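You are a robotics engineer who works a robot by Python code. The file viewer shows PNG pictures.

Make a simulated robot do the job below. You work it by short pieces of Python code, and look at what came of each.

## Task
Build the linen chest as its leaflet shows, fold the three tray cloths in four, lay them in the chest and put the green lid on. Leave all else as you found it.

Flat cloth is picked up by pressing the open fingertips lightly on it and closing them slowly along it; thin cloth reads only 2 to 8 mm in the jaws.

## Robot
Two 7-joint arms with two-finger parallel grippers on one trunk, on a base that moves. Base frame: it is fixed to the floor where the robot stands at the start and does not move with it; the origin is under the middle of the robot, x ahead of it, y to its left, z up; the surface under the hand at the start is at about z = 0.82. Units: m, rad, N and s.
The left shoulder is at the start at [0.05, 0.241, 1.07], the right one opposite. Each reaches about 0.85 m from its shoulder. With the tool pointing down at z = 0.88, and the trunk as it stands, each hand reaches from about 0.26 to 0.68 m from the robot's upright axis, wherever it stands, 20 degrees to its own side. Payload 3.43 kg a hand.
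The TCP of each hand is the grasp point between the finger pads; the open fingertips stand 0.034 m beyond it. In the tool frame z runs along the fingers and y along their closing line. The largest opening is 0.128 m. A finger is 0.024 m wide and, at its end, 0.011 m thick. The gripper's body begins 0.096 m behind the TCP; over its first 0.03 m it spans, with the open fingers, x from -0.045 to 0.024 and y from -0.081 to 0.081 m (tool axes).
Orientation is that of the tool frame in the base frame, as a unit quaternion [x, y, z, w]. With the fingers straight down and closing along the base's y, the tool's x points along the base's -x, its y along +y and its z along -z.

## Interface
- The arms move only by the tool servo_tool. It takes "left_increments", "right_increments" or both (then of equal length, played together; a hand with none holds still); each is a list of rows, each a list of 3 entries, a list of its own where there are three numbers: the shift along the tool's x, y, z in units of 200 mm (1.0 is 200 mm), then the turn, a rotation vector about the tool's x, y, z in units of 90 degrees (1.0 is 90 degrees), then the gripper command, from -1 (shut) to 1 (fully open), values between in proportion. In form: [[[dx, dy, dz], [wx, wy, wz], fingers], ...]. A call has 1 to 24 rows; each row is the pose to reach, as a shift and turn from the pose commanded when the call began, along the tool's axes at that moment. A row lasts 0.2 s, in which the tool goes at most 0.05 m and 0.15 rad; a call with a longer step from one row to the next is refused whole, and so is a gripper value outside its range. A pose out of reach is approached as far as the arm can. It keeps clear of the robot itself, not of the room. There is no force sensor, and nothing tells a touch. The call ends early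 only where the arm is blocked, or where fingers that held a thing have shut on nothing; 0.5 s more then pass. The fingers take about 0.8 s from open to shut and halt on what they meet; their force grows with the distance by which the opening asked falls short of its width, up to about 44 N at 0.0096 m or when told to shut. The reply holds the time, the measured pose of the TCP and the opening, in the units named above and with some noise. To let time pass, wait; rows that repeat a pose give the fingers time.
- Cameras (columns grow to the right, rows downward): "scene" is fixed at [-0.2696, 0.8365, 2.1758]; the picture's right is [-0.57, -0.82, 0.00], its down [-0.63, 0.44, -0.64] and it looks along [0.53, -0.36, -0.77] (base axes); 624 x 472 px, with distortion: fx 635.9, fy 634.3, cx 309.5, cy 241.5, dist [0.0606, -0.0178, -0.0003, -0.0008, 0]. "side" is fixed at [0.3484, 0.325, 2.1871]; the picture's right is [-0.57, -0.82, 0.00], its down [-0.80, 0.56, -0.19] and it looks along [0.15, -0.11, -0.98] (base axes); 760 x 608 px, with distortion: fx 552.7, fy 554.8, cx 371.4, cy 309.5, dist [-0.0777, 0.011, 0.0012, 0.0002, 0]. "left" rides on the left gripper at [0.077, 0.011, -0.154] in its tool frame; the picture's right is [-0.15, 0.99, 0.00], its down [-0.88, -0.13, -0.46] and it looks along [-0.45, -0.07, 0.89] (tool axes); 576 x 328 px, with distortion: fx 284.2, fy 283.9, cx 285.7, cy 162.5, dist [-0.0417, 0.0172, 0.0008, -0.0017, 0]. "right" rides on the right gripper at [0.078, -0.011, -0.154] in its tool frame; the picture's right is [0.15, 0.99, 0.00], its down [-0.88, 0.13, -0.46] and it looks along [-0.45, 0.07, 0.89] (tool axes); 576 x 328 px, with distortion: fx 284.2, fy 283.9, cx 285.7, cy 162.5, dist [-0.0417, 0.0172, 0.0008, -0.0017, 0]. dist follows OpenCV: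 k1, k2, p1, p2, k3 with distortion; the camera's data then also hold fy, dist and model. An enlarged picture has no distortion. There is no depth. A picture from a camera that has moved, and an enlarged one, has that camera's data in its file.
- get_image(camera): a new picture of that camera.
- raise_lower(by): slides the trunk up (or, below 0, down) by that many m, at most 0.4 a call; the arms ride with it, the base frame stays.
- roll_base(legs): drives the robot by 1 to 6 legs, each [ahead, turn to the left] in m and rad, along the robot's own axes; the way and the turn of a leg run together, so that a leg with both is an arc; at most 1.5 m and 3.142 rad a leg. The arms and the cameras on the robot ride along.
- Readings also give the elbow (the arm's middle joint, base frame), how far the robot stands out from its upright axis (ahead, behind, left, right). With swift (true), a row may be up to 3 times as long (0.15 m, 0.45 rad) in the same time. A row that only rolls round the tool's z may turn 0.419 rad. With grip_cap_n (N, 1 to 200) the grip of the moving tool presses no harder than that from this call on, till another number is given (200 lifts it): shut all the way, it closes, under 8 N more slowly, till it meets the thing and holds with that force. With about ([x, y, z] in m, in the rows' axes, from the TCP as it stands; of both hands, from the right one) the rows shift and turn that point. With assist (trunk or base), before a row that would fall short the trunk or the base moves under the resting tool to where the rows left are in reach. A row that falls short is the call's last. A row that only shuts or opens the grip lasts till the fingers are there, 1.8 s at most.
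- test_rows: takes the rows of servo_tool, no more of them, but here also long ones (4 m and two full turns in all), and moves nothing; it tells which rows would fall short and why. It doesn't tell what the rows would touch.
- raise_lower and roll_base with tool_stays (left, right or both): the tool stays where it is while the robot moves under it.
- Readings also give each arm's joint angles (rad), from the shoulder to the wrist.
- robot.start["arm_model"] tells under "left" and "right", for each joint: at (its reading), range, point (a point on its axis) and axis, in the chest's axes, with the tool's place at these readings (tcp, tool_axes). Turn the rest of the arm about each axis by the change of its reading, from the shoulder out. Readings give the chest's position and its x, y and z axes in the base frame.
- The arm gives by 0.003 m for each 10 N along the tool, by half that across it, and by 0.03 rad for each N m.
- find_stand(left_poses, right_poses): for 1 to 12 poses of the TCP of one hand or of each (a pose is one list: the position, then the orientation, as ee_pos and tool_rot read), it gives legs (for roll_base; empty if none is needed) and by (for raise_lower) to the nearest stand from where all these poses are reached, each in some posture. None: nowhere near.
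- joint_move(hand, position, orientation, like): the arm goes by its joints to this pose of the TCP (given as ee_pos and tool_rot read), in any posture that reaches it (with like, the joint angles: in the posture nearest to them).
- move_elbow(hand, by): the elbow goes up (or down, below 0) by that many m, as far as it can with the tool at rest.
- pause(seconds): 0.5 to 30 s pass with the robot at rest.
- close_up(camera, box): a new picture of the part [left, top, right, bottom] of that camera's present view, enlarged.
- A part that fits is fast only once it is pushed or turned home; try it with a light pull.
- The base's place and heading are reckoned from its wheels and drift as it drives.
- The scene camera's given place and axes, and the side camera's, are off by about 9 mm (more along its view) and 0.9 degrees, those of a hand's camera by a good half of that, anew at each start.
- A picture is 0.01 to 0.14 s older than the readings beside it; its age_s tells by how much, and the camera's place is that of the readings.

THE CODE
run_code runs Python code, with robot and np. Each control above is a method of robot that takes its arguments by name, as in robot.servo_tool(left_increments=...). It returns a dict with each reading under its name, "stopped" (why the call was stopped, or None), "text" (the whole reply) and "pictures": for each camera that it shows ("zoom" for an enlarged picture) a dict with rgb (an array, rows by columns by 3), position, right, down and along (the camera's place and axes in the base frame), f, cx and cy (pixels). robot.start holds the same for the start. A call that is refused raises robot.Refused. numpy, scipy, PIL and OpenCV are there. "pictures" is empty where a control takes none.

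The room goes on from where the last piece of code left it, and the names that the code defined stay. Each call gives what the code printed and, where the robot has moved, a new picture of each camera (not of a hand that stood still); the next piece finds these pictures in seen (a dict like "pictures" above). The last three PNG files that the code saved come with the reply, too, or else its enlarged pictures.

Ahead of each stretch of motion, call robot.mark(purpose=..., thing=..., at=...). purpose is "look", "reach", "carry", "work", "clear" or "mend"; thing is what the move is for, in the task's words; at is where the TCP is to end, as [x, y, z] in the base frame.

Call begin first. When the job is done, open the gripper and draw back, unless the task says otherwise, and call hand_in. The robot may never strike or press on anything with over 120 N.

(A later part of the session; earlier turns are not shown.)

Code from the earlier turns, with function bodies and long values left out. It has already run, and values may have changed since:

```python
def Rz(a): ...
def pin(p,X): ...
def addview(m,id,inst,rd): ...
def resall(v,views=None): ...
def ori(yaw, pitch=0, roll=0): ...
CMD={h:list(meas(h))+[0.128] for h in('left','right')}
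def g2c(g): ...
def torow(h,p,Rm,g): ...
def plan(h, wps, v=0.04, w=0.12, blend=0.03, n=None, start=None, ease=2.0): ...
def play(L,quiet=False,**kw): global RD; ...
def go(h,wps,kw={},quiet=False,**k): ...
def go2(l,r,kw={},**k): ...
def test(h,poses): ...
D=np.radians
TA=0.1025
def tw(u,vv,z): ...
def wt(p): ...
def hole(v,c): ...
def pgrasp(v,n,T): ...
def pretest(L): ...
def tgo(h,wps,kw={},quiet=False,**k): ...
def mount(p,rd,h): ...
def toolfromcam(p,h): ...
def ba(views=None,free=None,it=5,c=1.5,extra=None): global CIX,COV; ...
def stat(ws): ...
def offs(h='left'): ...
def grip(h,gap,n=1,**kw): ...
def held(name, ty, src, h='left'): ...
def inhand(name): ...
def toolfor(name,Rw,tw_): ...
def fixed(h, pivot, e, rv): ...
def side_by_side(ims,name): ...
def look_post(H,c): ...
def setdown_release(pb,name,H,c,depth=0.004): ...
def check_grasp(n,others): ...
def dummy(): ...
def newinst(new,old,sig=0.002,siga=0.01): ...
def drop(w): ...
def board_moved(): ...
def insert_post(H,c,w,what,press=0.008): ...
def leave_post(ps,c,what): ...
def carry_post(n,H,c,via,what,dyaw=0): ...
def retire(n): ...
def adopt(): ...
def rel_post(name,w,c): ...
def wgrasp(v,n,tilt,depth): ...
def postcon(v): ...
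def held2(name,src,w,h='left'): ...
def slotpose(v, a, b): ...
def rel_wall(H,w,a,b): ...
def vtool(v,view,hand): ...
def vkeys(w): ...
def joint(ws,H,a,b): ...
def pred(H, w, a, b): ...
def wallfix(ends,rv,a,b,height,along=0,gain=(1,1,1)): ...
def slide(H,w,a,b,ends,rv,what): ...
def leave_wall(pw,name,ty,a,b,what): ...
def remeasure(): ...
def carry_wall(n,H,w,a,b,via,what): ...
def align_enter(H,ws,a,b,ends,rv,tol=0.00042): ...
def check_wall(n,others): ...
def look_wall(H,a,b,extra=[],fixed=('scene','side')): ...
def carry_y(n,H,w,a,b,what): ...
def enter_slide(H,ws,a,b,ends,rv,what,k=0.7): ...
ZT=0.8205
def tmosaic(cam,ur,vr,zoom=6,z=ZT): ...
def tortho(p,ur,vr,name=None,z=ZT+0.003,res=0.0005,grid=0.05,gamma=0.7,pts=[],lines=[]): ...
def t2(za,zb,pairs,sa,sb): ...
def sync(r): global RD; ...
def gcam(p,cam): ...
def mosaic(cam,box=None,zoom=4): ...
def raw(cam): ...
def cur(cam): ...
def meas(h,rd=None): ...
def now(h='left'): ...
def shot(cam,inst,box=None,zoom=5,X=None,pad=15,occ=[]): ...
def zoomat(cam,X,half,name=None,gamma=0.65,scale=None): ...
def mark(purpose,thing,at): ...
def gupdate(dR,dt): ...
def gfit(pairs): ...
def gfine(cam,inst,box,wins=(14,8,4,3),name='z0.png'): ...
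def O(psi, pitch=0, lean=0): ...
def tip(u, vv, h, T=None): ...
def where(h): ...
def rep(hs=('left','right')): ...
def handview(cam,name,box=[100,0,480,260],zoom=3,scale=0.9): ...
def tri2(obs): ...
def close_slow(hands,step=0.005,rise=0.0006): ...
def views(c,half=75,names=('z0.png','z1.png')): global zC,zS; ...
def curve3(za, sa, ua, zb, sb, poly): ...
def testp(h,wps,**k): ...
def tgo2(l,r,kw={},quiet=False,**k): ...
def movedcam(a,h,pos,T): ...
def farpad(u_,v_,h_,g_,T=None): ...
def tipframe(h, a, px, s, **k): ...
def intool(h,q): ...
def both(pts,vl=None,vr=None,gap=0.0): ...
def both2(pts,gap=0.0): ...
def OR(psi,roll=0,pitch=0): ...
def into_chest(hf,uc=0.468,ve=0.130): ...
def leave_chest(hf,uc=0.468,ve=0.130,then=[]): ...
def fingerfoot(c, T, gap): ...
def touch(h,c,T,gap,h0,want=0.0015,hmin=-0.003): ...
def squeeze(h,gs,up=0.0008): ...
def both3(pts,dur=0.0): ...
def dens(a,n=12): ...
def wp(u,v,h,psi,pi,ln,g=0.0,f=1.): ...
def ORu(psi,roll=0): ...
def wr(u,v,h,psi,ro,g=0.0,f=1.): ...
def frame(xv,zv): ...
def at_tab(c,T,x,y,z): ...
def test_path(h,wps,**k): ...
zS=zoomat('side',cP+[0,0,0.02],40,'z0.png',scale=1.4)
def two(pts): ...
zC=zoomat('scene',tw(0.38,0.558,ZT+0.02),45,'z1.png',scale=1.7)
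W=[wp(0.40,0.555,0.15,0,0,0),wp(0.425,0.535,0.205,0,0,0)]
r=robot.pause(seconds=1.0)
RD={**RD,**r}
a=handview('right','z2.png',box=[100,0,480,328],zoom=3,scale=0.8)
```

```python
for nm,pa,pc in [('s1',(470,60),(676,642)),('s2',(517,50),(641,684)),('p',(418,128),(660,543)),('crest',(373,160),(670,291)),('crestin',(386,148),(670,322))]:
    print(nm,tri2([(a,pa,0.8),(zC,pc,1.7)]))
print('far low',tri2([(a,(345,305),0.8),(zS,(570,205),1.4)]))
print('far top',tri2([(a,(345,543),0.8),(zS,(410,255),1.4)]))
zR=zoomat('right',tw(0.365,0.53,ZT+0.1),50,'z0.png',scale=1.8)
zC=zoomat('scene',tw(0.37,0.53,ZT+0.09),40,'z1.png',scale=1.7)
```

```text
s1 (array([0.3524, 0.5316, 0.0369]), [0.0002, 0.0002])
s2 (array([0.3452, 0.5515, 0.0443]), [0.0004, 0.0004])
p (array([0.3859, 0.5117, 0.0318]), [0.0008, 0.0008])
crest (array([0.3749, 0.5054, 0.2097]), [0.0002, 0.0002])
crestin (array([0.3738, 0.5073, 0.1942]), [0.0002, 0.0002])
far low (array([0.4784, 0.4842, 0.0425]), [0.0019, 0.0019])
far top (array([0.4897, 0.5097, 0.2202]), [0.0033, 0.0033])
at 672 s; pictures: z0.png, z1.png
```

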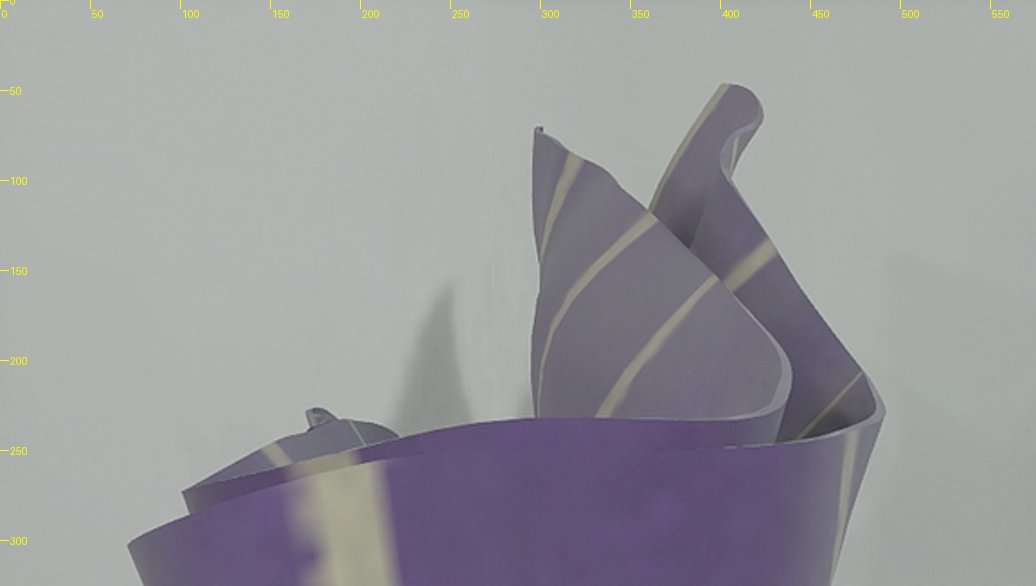

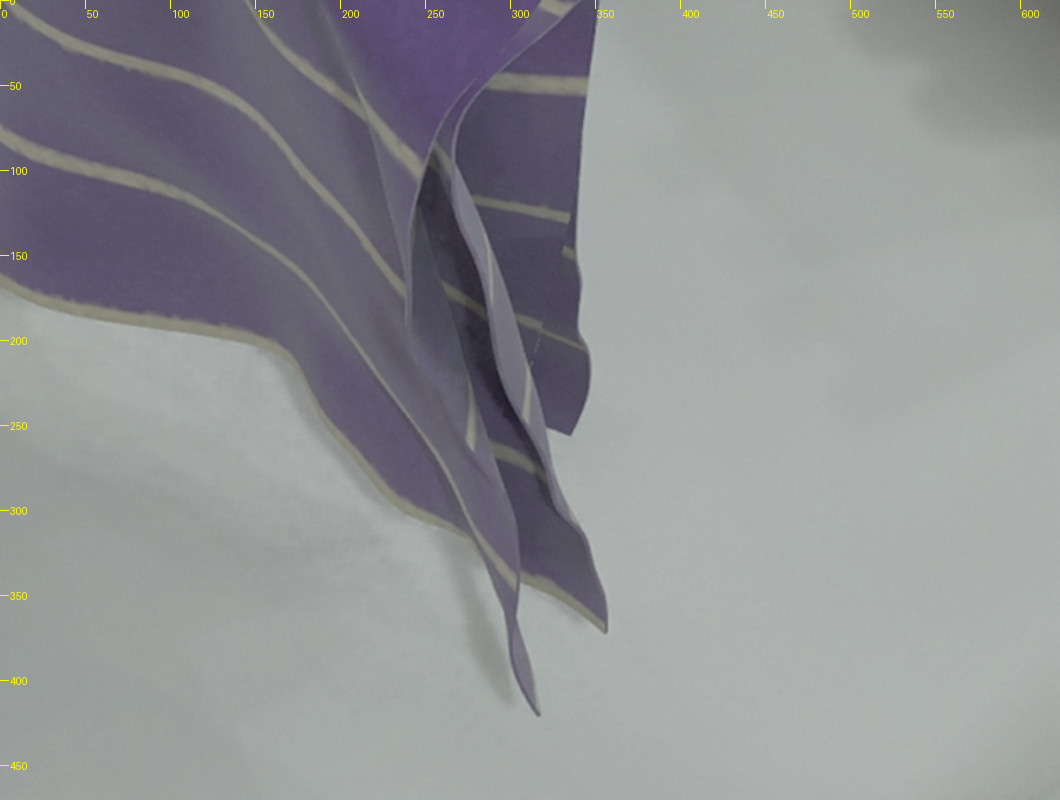

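```python
hf,uc,ve=0.027,0.472,0.130
W=into_chest(hf,uc,ve)
mark('carry','tray cloth',W[-1][0])
tgo('right',W,v=0.028,blend=0.04)
views((0.472,0.22,ZT+0.04),75)
a=handview('right','z2.png',box=[100,0,576,328],zoom=3,scale=0.7)
```

```text
right t=677.2 tip [0.4736 0.1304 0.0433] err [1.4 0.5 0.4] gap 0.0026 q [ 1.3   0.97 -1.44  1.17 -1.33  1.36 -3.01] elb [ 0.18 -0.    1.16]
at 678 s; pictures: scene, right, side, z0.png, z1.png, z2.png
```

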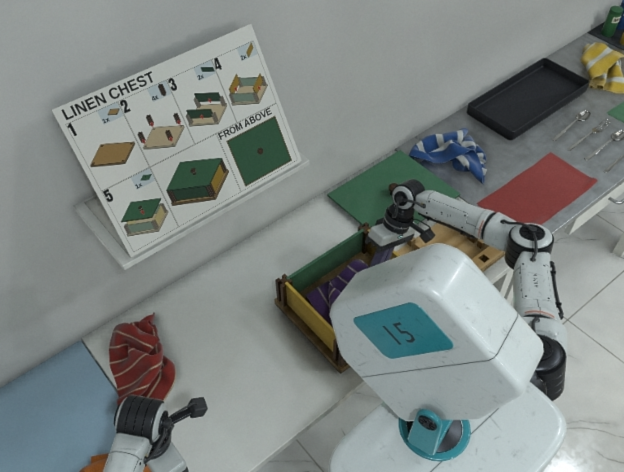

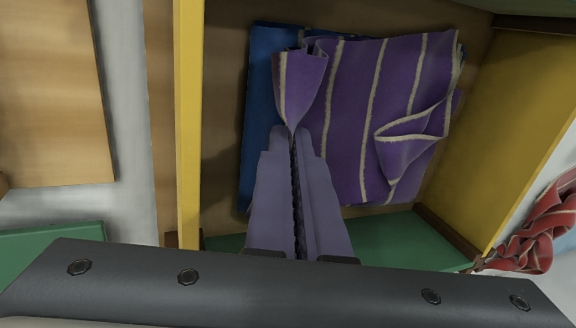

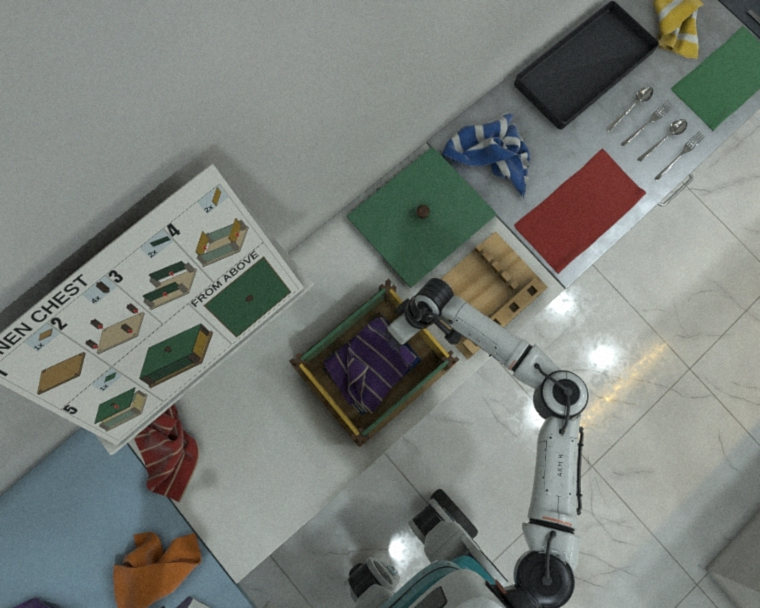

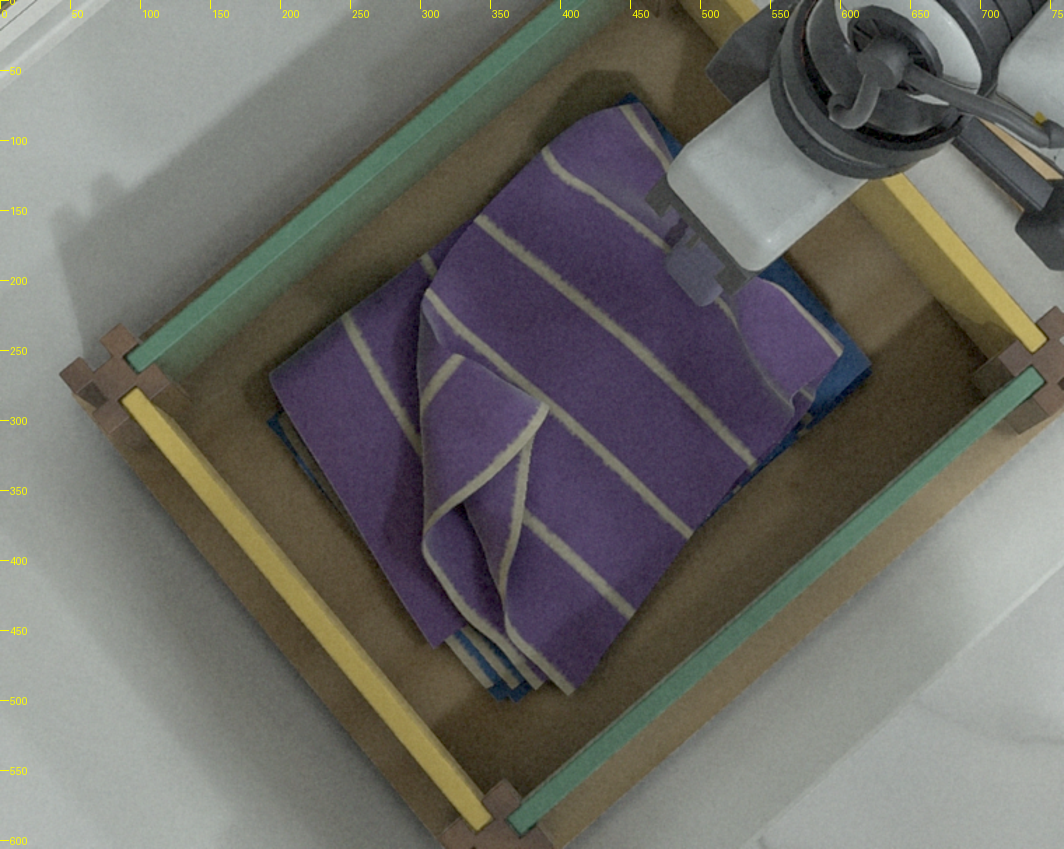

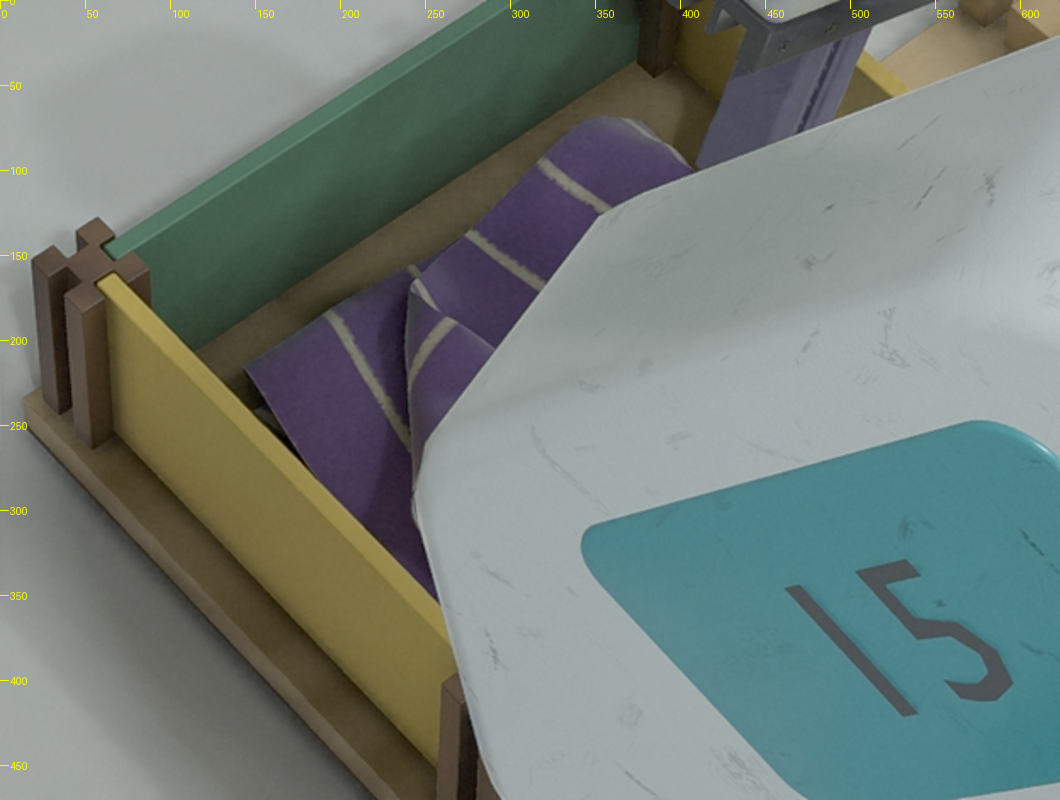

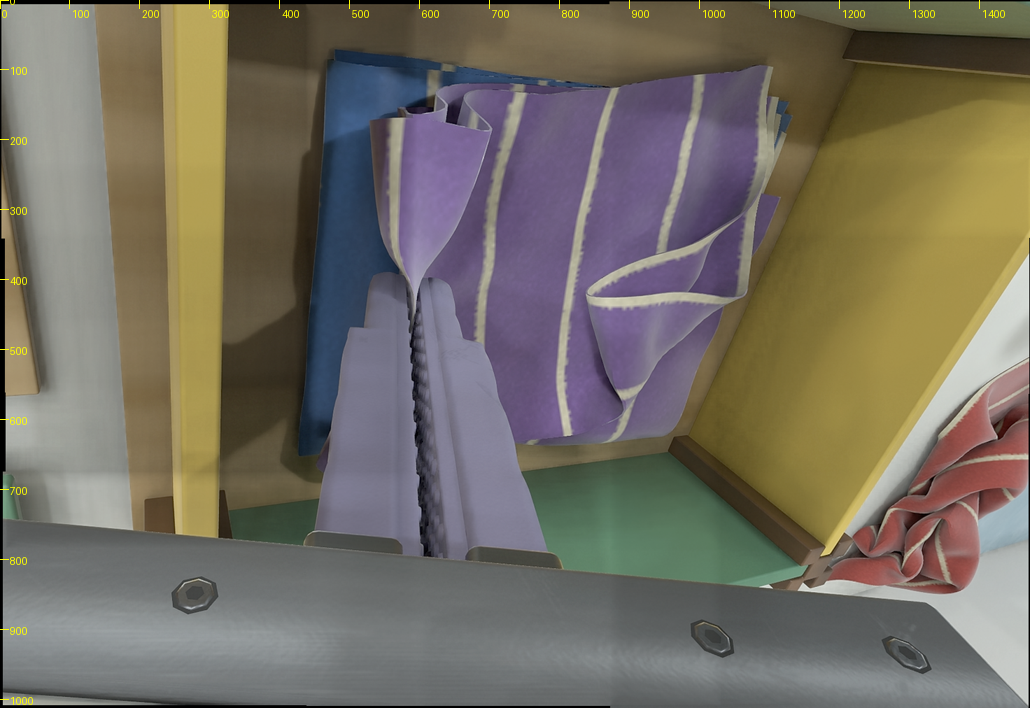

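```python
pts=[('apex',(588,295),(547,405)),('flapfold_far',(622,400),(425,292)),('stripe1crease',(620,388),(457,355)),('flap_near',(745,295),(427,530)),('topnear',(770,66),(572,693)),('botnear',(779,197),(437,647))]
for nm,pa,ps in pts: print(nm,tri2([(a,pa,0.7),(zS,ps,1.4)]))
print('botfar',tri2([(zC,(246,370),1.7),(zS,(272,378),1.4)]))
print('s1crease',tri2([(zC,(455,320),1.7),(zS,(457,355),1.4)]))
print('flapfold',tri2([(zC,(412,283),1.7),(zS,(425,292),1.4)]))
zR=zoomat('right',tw(0.45,0.27,ZT+0.04),75,'z0.png',scale=1.8)
zS2=zoomat('side',tw(0.465,0.265,ZT+0.04),48,'z1.png',scale=1.4)
```

```text
apex (array([0.4734, 0.211 , 0.0357]), [0.0005, 0.0005])
flapfold_far (array([0.5252, 0.2251, 0.0532]), [0.013, 0.013])
stripe1crease (array([0.5086, 0.2262, 0.0526]), [0.0016, 0.0016])
flap_near (array([0.4669, 0.2777, 0.0509]), [0.0002, 0.0002])
topnear (array([0.3839, 0.2758, 0.0226]), [0.0, 0.0])
botnear (array([0.4315, 0.3039, 0.0281]), [0.0, 0.0])
botfar (array([0.5527, 0.2851, 0.0306]), [0.0001, 0.0001])
s1crease (array([0.5093, 0.2249, 0.0539]), [0.0009, 0.0009])
flapfold (array([0.5384, 0.2184, 0.0399]), [0.0002, 0.0002])
at 678 s; pictures: z0.png, z1.png
```

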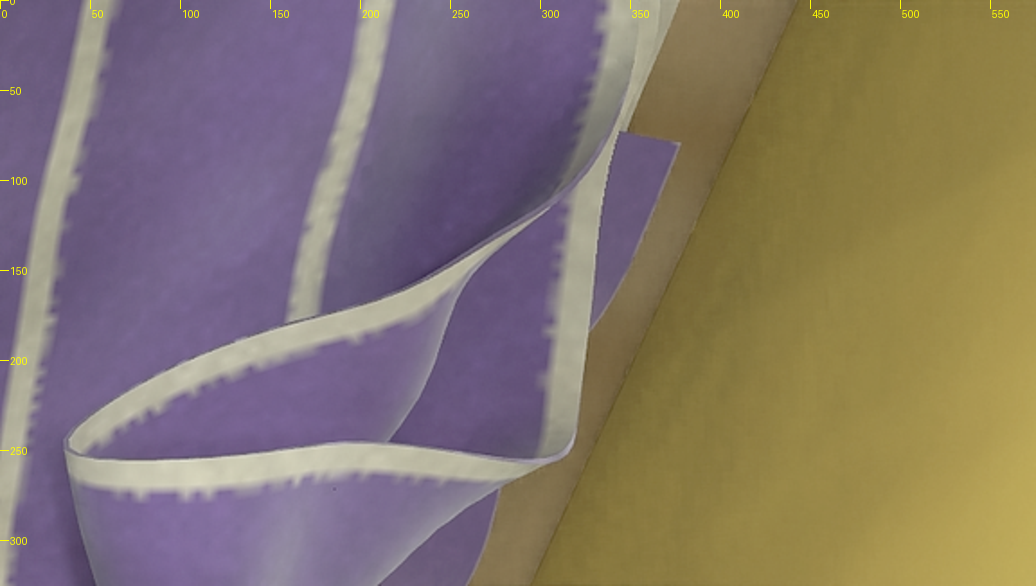

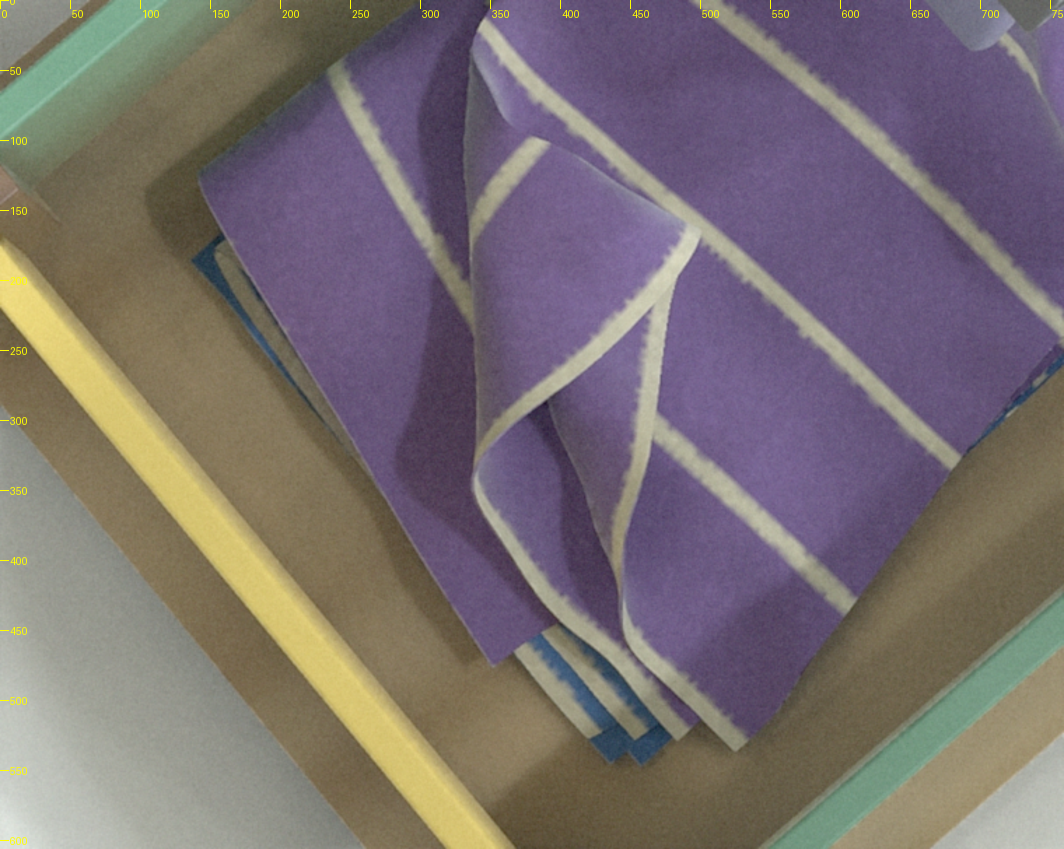

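```python
T=OR(0,20);T2=OR(-25,28)
W=[(tip(uc,ve-0.016,hf+0.06,T),T,0.024,0.5),(tip(0.472,0.15,0.10,OR(-12,24)),OR(-12,24),0.035),(tip(0.474,0.19,0.085,T2),T2,0.04),(tip(0.487,0.222,0.04,T2),T2,0.04),
   (tip(0.51,0.245,0.085,OR(-45,10)),OR(-45,10),0.0),(tip(0.54,0.268,0.045,OR(-60,0)),OR(-60,0),0.0)]
print(pretest({'right':plan('right',W,v=0.045,w=0.14)}))
# surface height of the top half: stripe 2 and 3 points
polyS=[(425,290),(530,385),(610,455),(690,535)]
for p_ in [(612,100),(595,200),(575,330),(560,380),(565,420)]: print(p_,curve3(a,0.7,p_,zS,1.4,[(478,216),(560,285),(650,365),(755,465)])[:2],curve3(a,0.7,p_,zS,1.4,polyS)[:2])
```

```text
True
(612, 100) (array([0.4018, 0.1681, 0.0701]), 0.0009) (array([0.4027, 0.2016, 0.0289]), 0.0002)
(595, 200) (array([0.427 , 0.1705, 0.072 ]), 0.0) (array([0.4369, 0.2044, 0.0317]), 0.0003)
(575, 330) (array([0.4677, 0.1751, 0.0747]), 0.0003) (array([0.4896, 0.2115, 0.034 ]), 0.0003)
(560, 380) (array([0.4871, 0.1771, 0.0728]), 0.0001) (array([0.515 , 0.2142, 0.0314]), 0.0001)
(565, 420) (array([0.5004, 0.1796, 0.078 ]), 0.0003) (array([0.5313, 0.2167, 0.039 ]), 0.0)
at 678 s; pictures: scene, side
```

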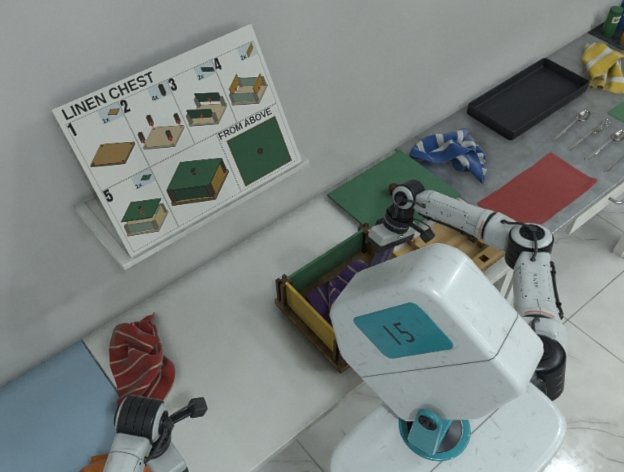

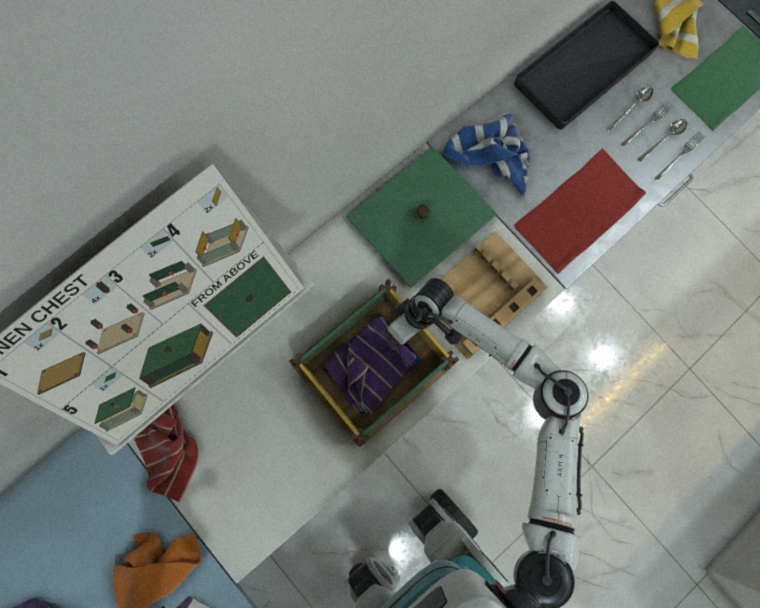

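```python
T=OR(0,20);T2=OR(-25,28)
W=[(tip(uc,ve-0.018,hf+0.05,T),T,0.024,0.5),(tip(0.472,0.135,0.105,OR(-10,24)),OR(-10,24),0.032),(tip(0.472,0.185,0.09,T2),T2,0.036)]
mark('clear','tray cloth',W[0][0])
play({'right':[(CMD['right'][0]+[0,0,0.003],CMD['right'][1],0.024)]*2},quiet=True)
tgo('right',W,v=0.035,blend=0.03)
views((0.472,0.22,ZT+0.04),65)
a=handview('right','z2.png',box=[100,0,576,328],zoom=3,scale=0.7)
```

```text
right t=680.5 tip [0.4734 0.1858 0.0906] err [1.3 0.7 0.6] gap 0.0355 q [ 1.21  1.13 -1.29  1.54 -1.37  1.16 -2.39] elb [ 0.14 -0.03  1.17]
at 680 s; pictures: scene, right, side, z0.png, z1.png, z2.png
```

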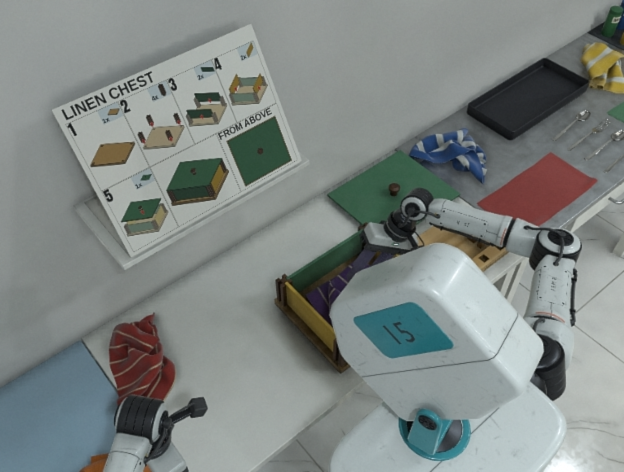

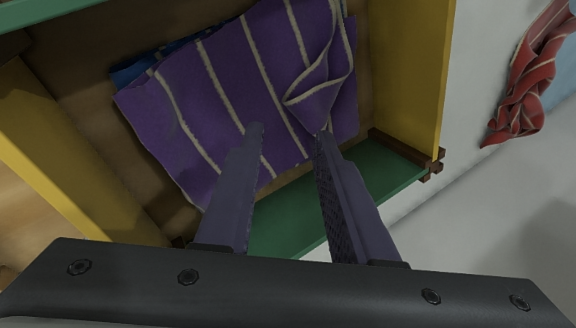

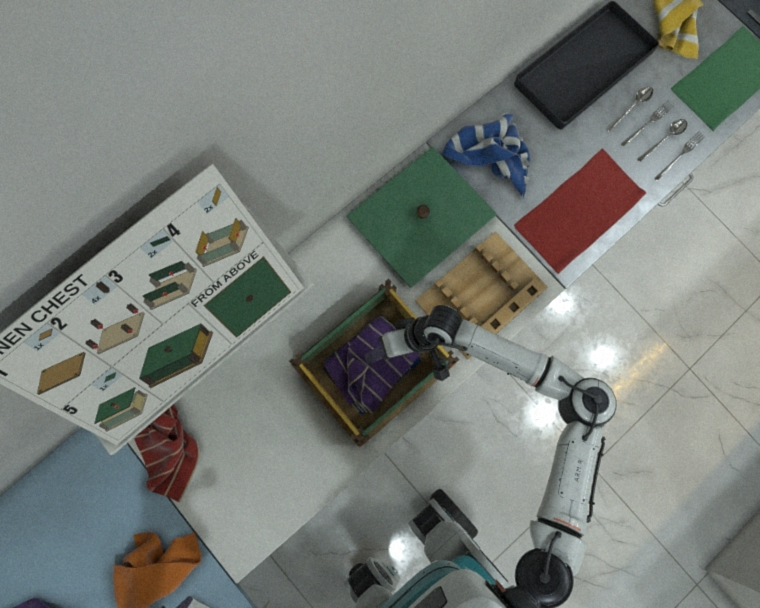

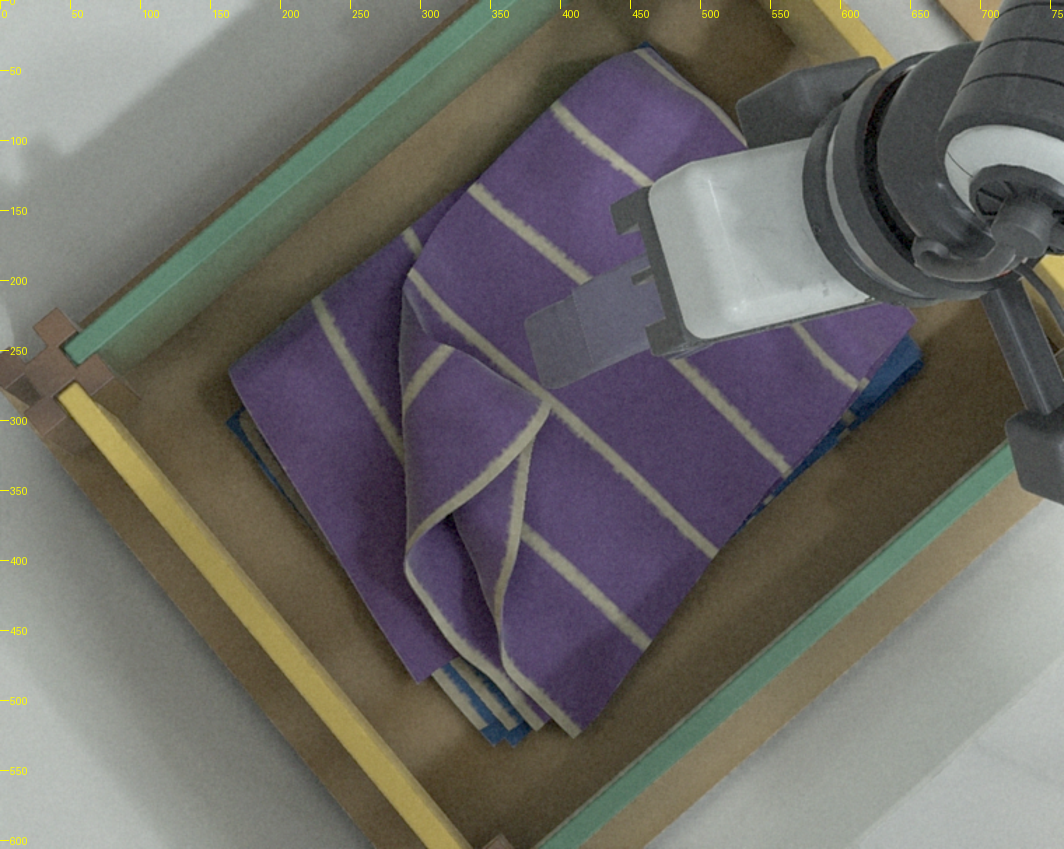

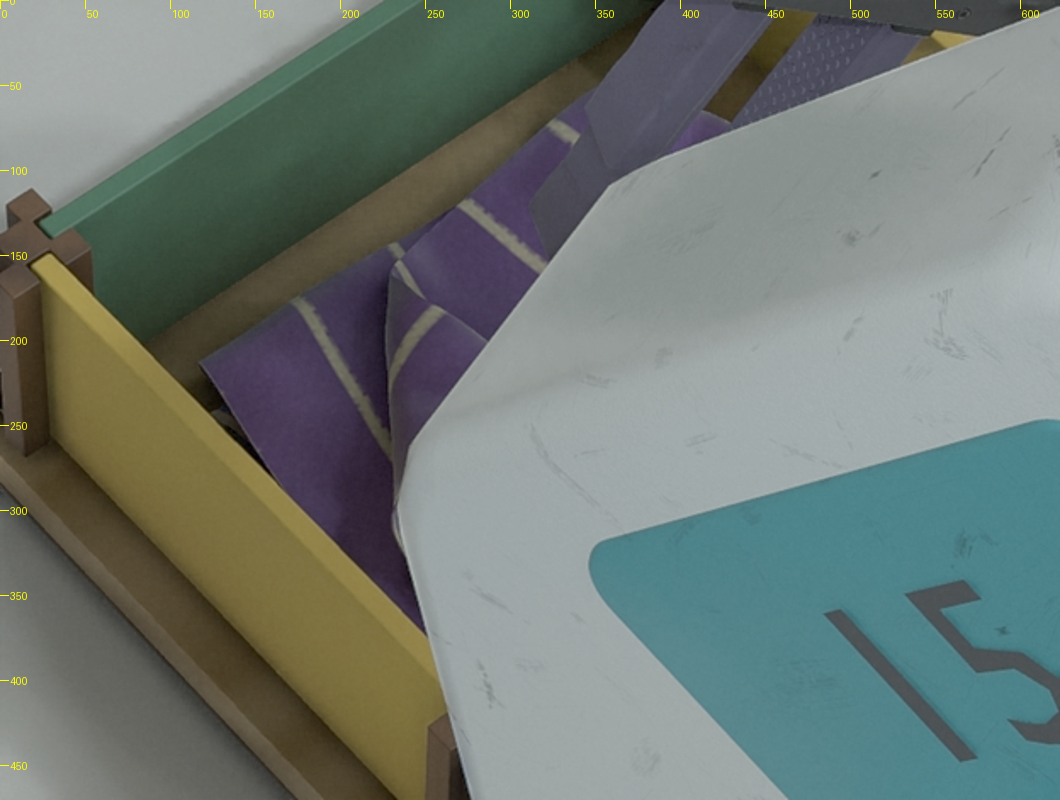

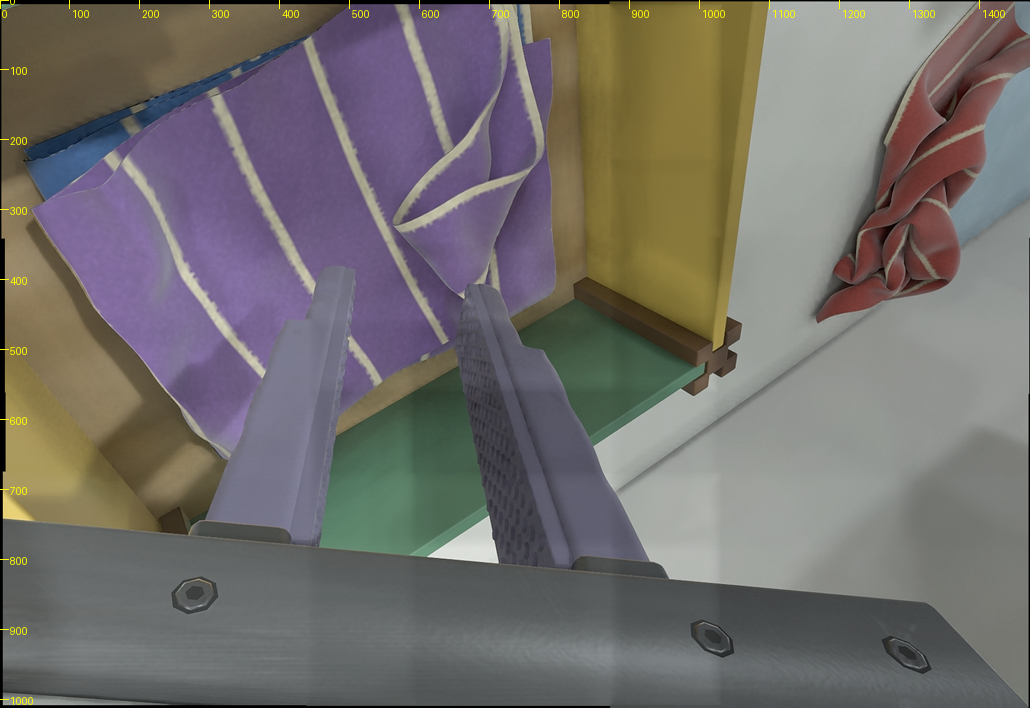

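```python
print('apex',tri2([(a,(396,227),0.7),(zS,(550,402),1.4)]))
for p_ in [(410,242),(430,263),(450,285),(463,297)]: print('crease',p_,curve3(a,0.7,p_,zS,1.4,[(550,400),(500,367),(450,343),(425,330)])[:2])
for p_ in [(420,217),(450,200),(490,183),(530,170)]: print('upper edge',p_,curve3(a,0.7,p_,zS,1.4,[(552,405),(530,445),(480,490),(415,540),(408,570)])[:2])
for p_ in [(405,200),(430,170),(470,135),(497,80)]: print('lower edge',p_,curve3(a,0.7,p_,zS,1.4,[(552,405),(533,445),(523,520),(505,600),(507,660)])[:2])
for p_ in [(345,130),(385,225),(410,285),(440,335)]: print('stripe2',p_,curve3(a,0.7,p_,zS,1.4,[(410,272),(470,335),(540,395),(640,480),(715,553)])[:2])
print('botfar',tri2([(zC,(200,364),1.7),(zS,(230,375),1.4)]),tri2([(a,(555,290),0.7),(zS,(230,375),1.4)]))
print('botnear',tri2([(a,(551,39),0.7),(zS,(418,683),1.4)]))
print('fold near',tri2([(a,(33,210),0.7),(zS,(913,322),1.4)]),'fold far',tri2([(a,(228,458),0.7),(zS,(640,50),1.4)]))
```

```text
apex (array([0.4734, 0.2108, 0.0385]), [0.0001, 0.0001])
crease (410, 242) (array([0.4782, 0.212 , 0.0459]), 0.0)
crease (430, 263) (array([0.4864, 0.2148, 0.054 ]), 0.0001)
crease (450, 285) (array([0.4984, 0.2196, 0.0574]), 0.0)
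crease (463, 297) (array([0.5046, 0.2225, 0.0609]), 0.0)
upper edge (420, 217) (array([0.4692, 0.2183, 0.0476]), 0.0)
upper edge (450, 200) (array([0.466 , 0.2305, 0.052 ]), 0.0001)
upper edge (490, 183) (array([0.4657, 0.2482, 0.0547]), 0.0001)
upper edge (530, 170) (array([0.4664, 0.2651, 0.0586]), 0.0)
lower edge (405, 200) (array([0.4681, 0.2212, 0.0307]), 0.0001)
lower edge (430, 170) (array([0.4588, 0.233 , 0.0356]), 0.0002)
lower edge (470, 135) (array([0.4469, 0.2468, 0.0483]), 0.0)
lower edge (497, 80) (array([0.4333, 0.2654, 0.0439]), 0.0001)
stripe2 (345, 130) (array([0.4316, 0.2044, 0.0314]), 0.0002)
stripe2 (385, 225) (array([0.4767, 0.2109, 0.0266]), 0.0002)
stripe2 (410, 285) (array([0.5118, 0.2156, 0.024 ]), 0.0)
stripe2 (440, 335) (array([0.5359, 0.2178, 0.0381]), 0.0001)
botfar (array([0.5519, 0.2864, 0.0332]), [0.0, 0.0]) (array([0.5504, 0.2875, 0.0365]), [0.0015, 0.0015])
botnear (array([0.4323, 0.3051, 0.0286]), [0.0003, 0.0003])
fold near (array([0.4135, 0.0993, 0.0374]), [0.0005, 0.0005]) fold far (array([0.5459, 0.1061, 0.0278]), [0.0008, 0.0008])
at 680 s; pictures: none, as the robot has not moved
```

```python
Tg=OR(-12,30);n_=np.array([np.sin(D(12)),np.cos(D(12))]);Cc=np.array([0.488,0.2152])
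print(Rz(-TA)@Tg)
c0=Cc+0.0077*n_
W=[(tip(*(c0-0.014*n_),0.075,Tg),Tg,0.034),(tip(*c0,0.0495,Tg),Tg,0.034,0.5)]
mark('mend','tray cloth',W[-1][0])
tgo('right',W,v=0.025,blend=0.015)
zR=zoomat('right',tw(0.485,0.225,ZT+0.05),90,'z0.png',scale=1.8)
zS=zoomat('side',tw(0.48,0.235,ZT+0.04),48,'z1.png',scale=1.4)
```

```text
[[-0.9781  0.1801  0.104 ]
 [ 0.2079  0.8471  0.4891]
 [ 0.      0.5    -0.866 ]]
right t=682.1 tip [0.4913 0.2228 0.0499] err [ 1.5 -0.1  0.4] gap 0.0355 q [ 1.16  0.94 -1.28  1.31 -1.32  1.2  -2.7 ] elb [0.18 0.   1.14]
at 682 s; pictures: scene, right, side, z0.png, z1.png
```

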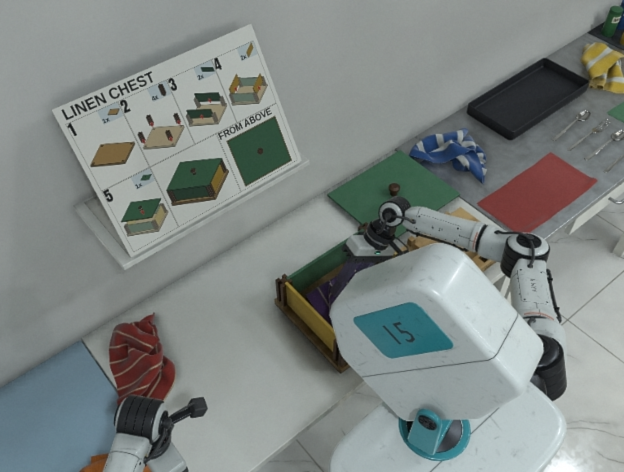

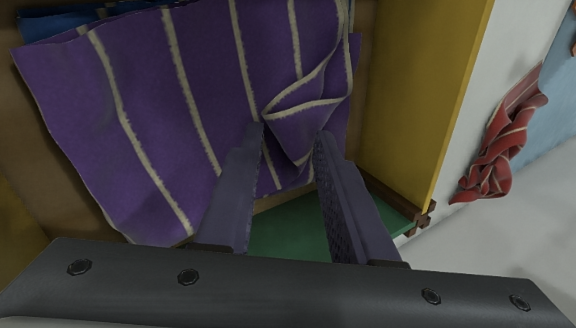

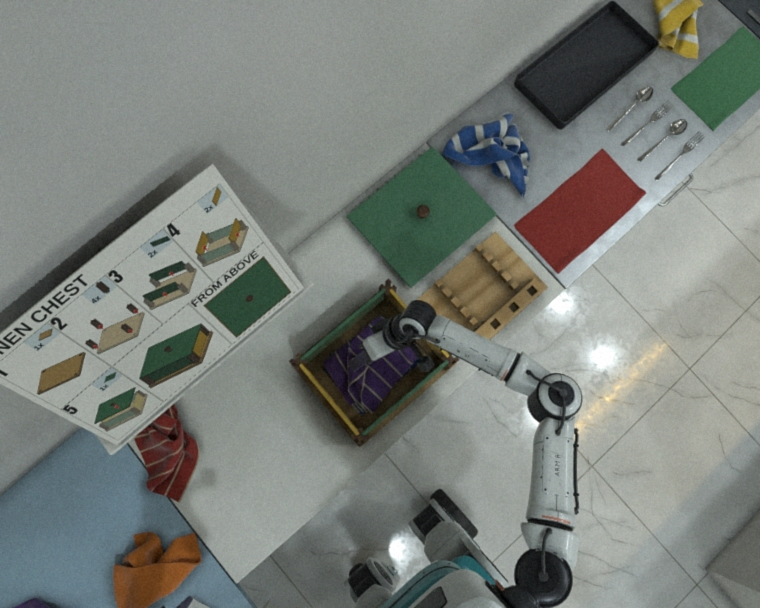

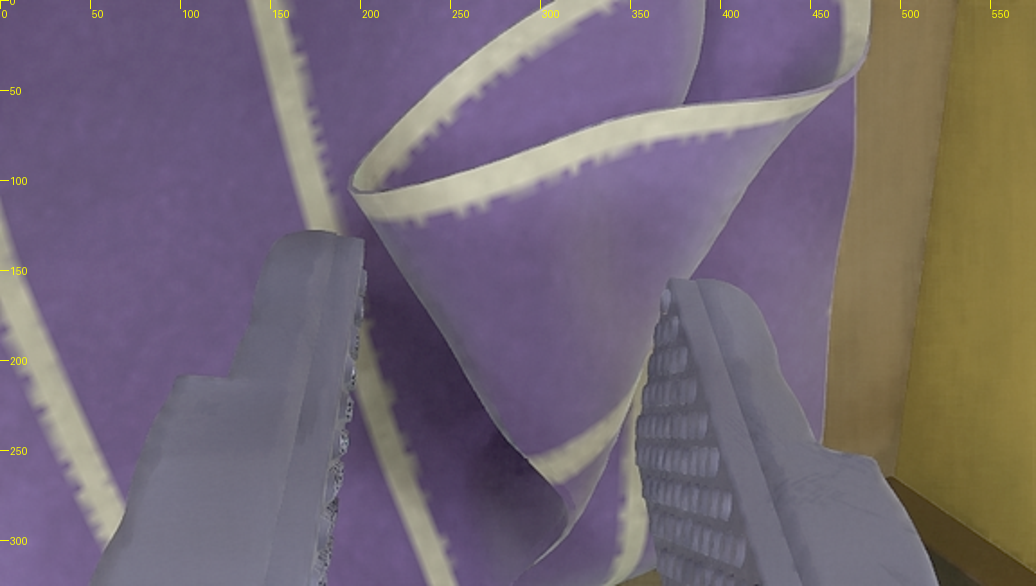

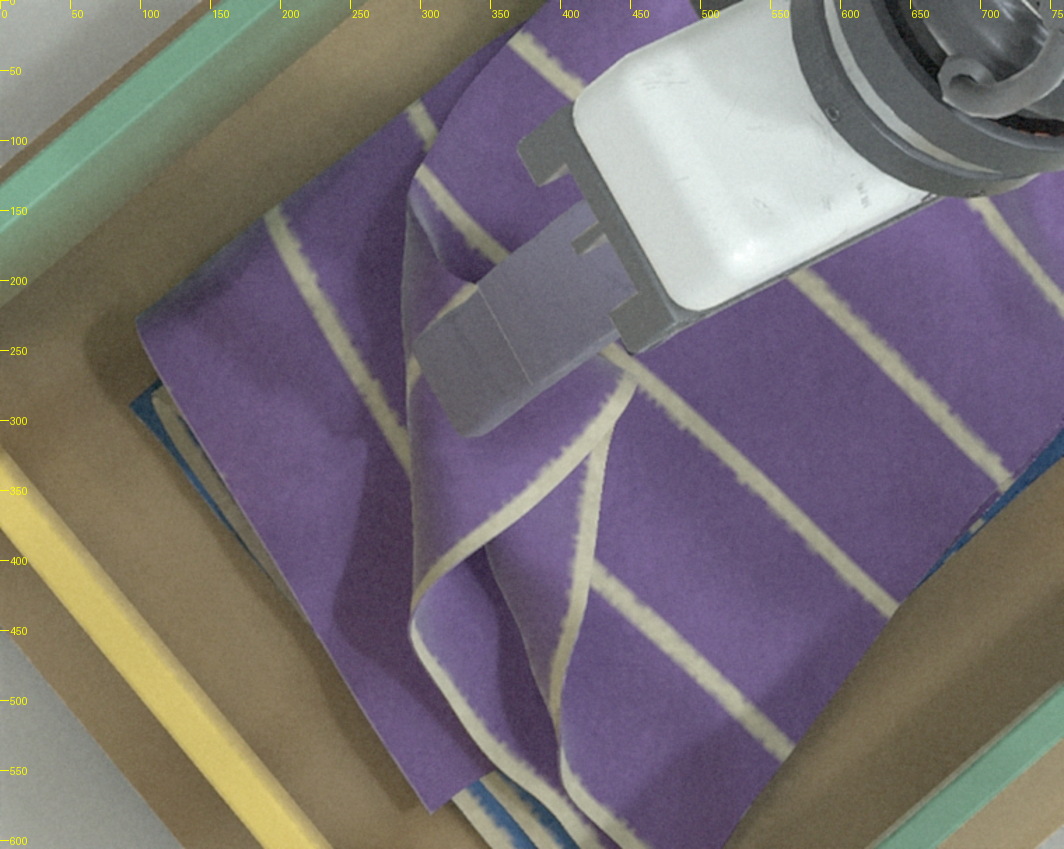

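```python
q1,e=tri2([(a,(395,226),0.7),(zR,(352,186),1.8)]);print('apex',q1,e,intool('right',q1))
q2,e=tri2([(a,(463,297),0.7),(zR,(530,460),1.8)]);print('s1',q2,e,intool('right',q2))
q3,e=tri2([(a,(531,169),0.7),(zR,(838,87),1.8)]);print('flapnear',q3,e,intool('right',q3))
q4,e=tri2([(a,(446,152),0.7),(zR,(520,20),1.8)]);print('s1 low',q4,e,intool('right',q4))
print(tri2([(zS,(636,380),1.4),(zR,(352,186),1.8)]))
for p_ in [(265,20),(295,130),(365,340),(440,570)]: print('stripe2',curve3(zR,1.8,p_,a,0.7,[(345,130),(385,225),(410,285),(440,335)])[:2],curve3(zR,1.8,p_,zS,1.4,[(420,170),(500,255),(630,365),(760,490),(895,610)])[:2])
```

```text
apex [0.4675 0.2066 0.0466] [0.0009, 0.0009] [ 0.02   -0.0195 -0.0077]
s1 [0.5189 0.2326 0.0403] [0.0014, 0.0014] [-0.025   0.0083  0.0161]
flapnear [0.4617 0.2599 0.0659] [0.0004, 0.0004] [0.0365 0.0343 0.0013]
s1 low [ 0.4857  0.2798 -0.0364] [0.0014, 0.0014] [0.0176 0.0039 0.102 ]
(array([0.4728, 0.2116, 0.0339]), [0.0, 0.0])
stripe2 (array([ 0.4728,  0.2285, -0.0297]), 0.0002) (array([0.4552, 0.2079, 0.021 ]), 0.0002)
stripe2 (array([ 0.4856,  0.2257, -0.0161]), 0.0) (array([0.4686, 0.2092, 0.0235]), 0.0001)
stripe2 (array([0.4868, 0.2058, 0.0461]), 0.0001) (array([0.4967, 0.2133, 0.0299]), 0.0001)
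stripe2 (array([0.5178, 0.2097, 0.0543]), 0.0002) (array([0.5307, 0.2172, 0.0395]), 0.0001)
at 682 s; pictures: none, as the robot has not moved
```

```python
c1=c0+np.array([-0.005,-0.001])
rows=[(tip(*(c0+(c1-c0)*f_),h_,Tg),Tg,g_) for f_,h_,g_ in [(0.5,0.0485,0.030),(1,0.047,0.025),(1,0.0455,0.02),(1,0.044,0.015),(1,0.0425,0.010),(1,0.041,0.005),(1,0.040,0.0),(1,0.0395,0.0),(1,0.0395,0.0)]]
play({'right':rows})
T3=OR(-20,24)
tgo('right',[(tip(0.490,0.229,0.062,T3),T3,0.0)],v=0.015,w=0.08)
zR=zoomat('right',tw(0.485,0.235,ZT+0.05),130,'z0.png',scale=1.8)
zS=zoomat('side',tw(0.48,0.235,ZT+0.04),55,'z1.png',scale=1.4)
zC=zoomat('scene',tw(0.50,0.235,ZT+0.05),45,'z2.png',scale=1.7)
```

```text
right t=684.2 tip [0.4862 0.222  0.0398] err [1.4 0.2 0.3] gap 0.0 q [ 1.13  0.95 -1.28  1.33 -1.32  1.18 -2.7 ] elb [0.17 0.   1.14]
right t=685.4 tip [0.4917 0.2291 0.0624] err [1.8 0.1 0.4] gap 0.0 q [ 1.23  0.94 -1.33  1.44 -1.46  1.2  -2.38] elb [0.18 0.   1.15]
at 685 s; pictures: scene, right, side, z0.png, z1.png, z2.png
```

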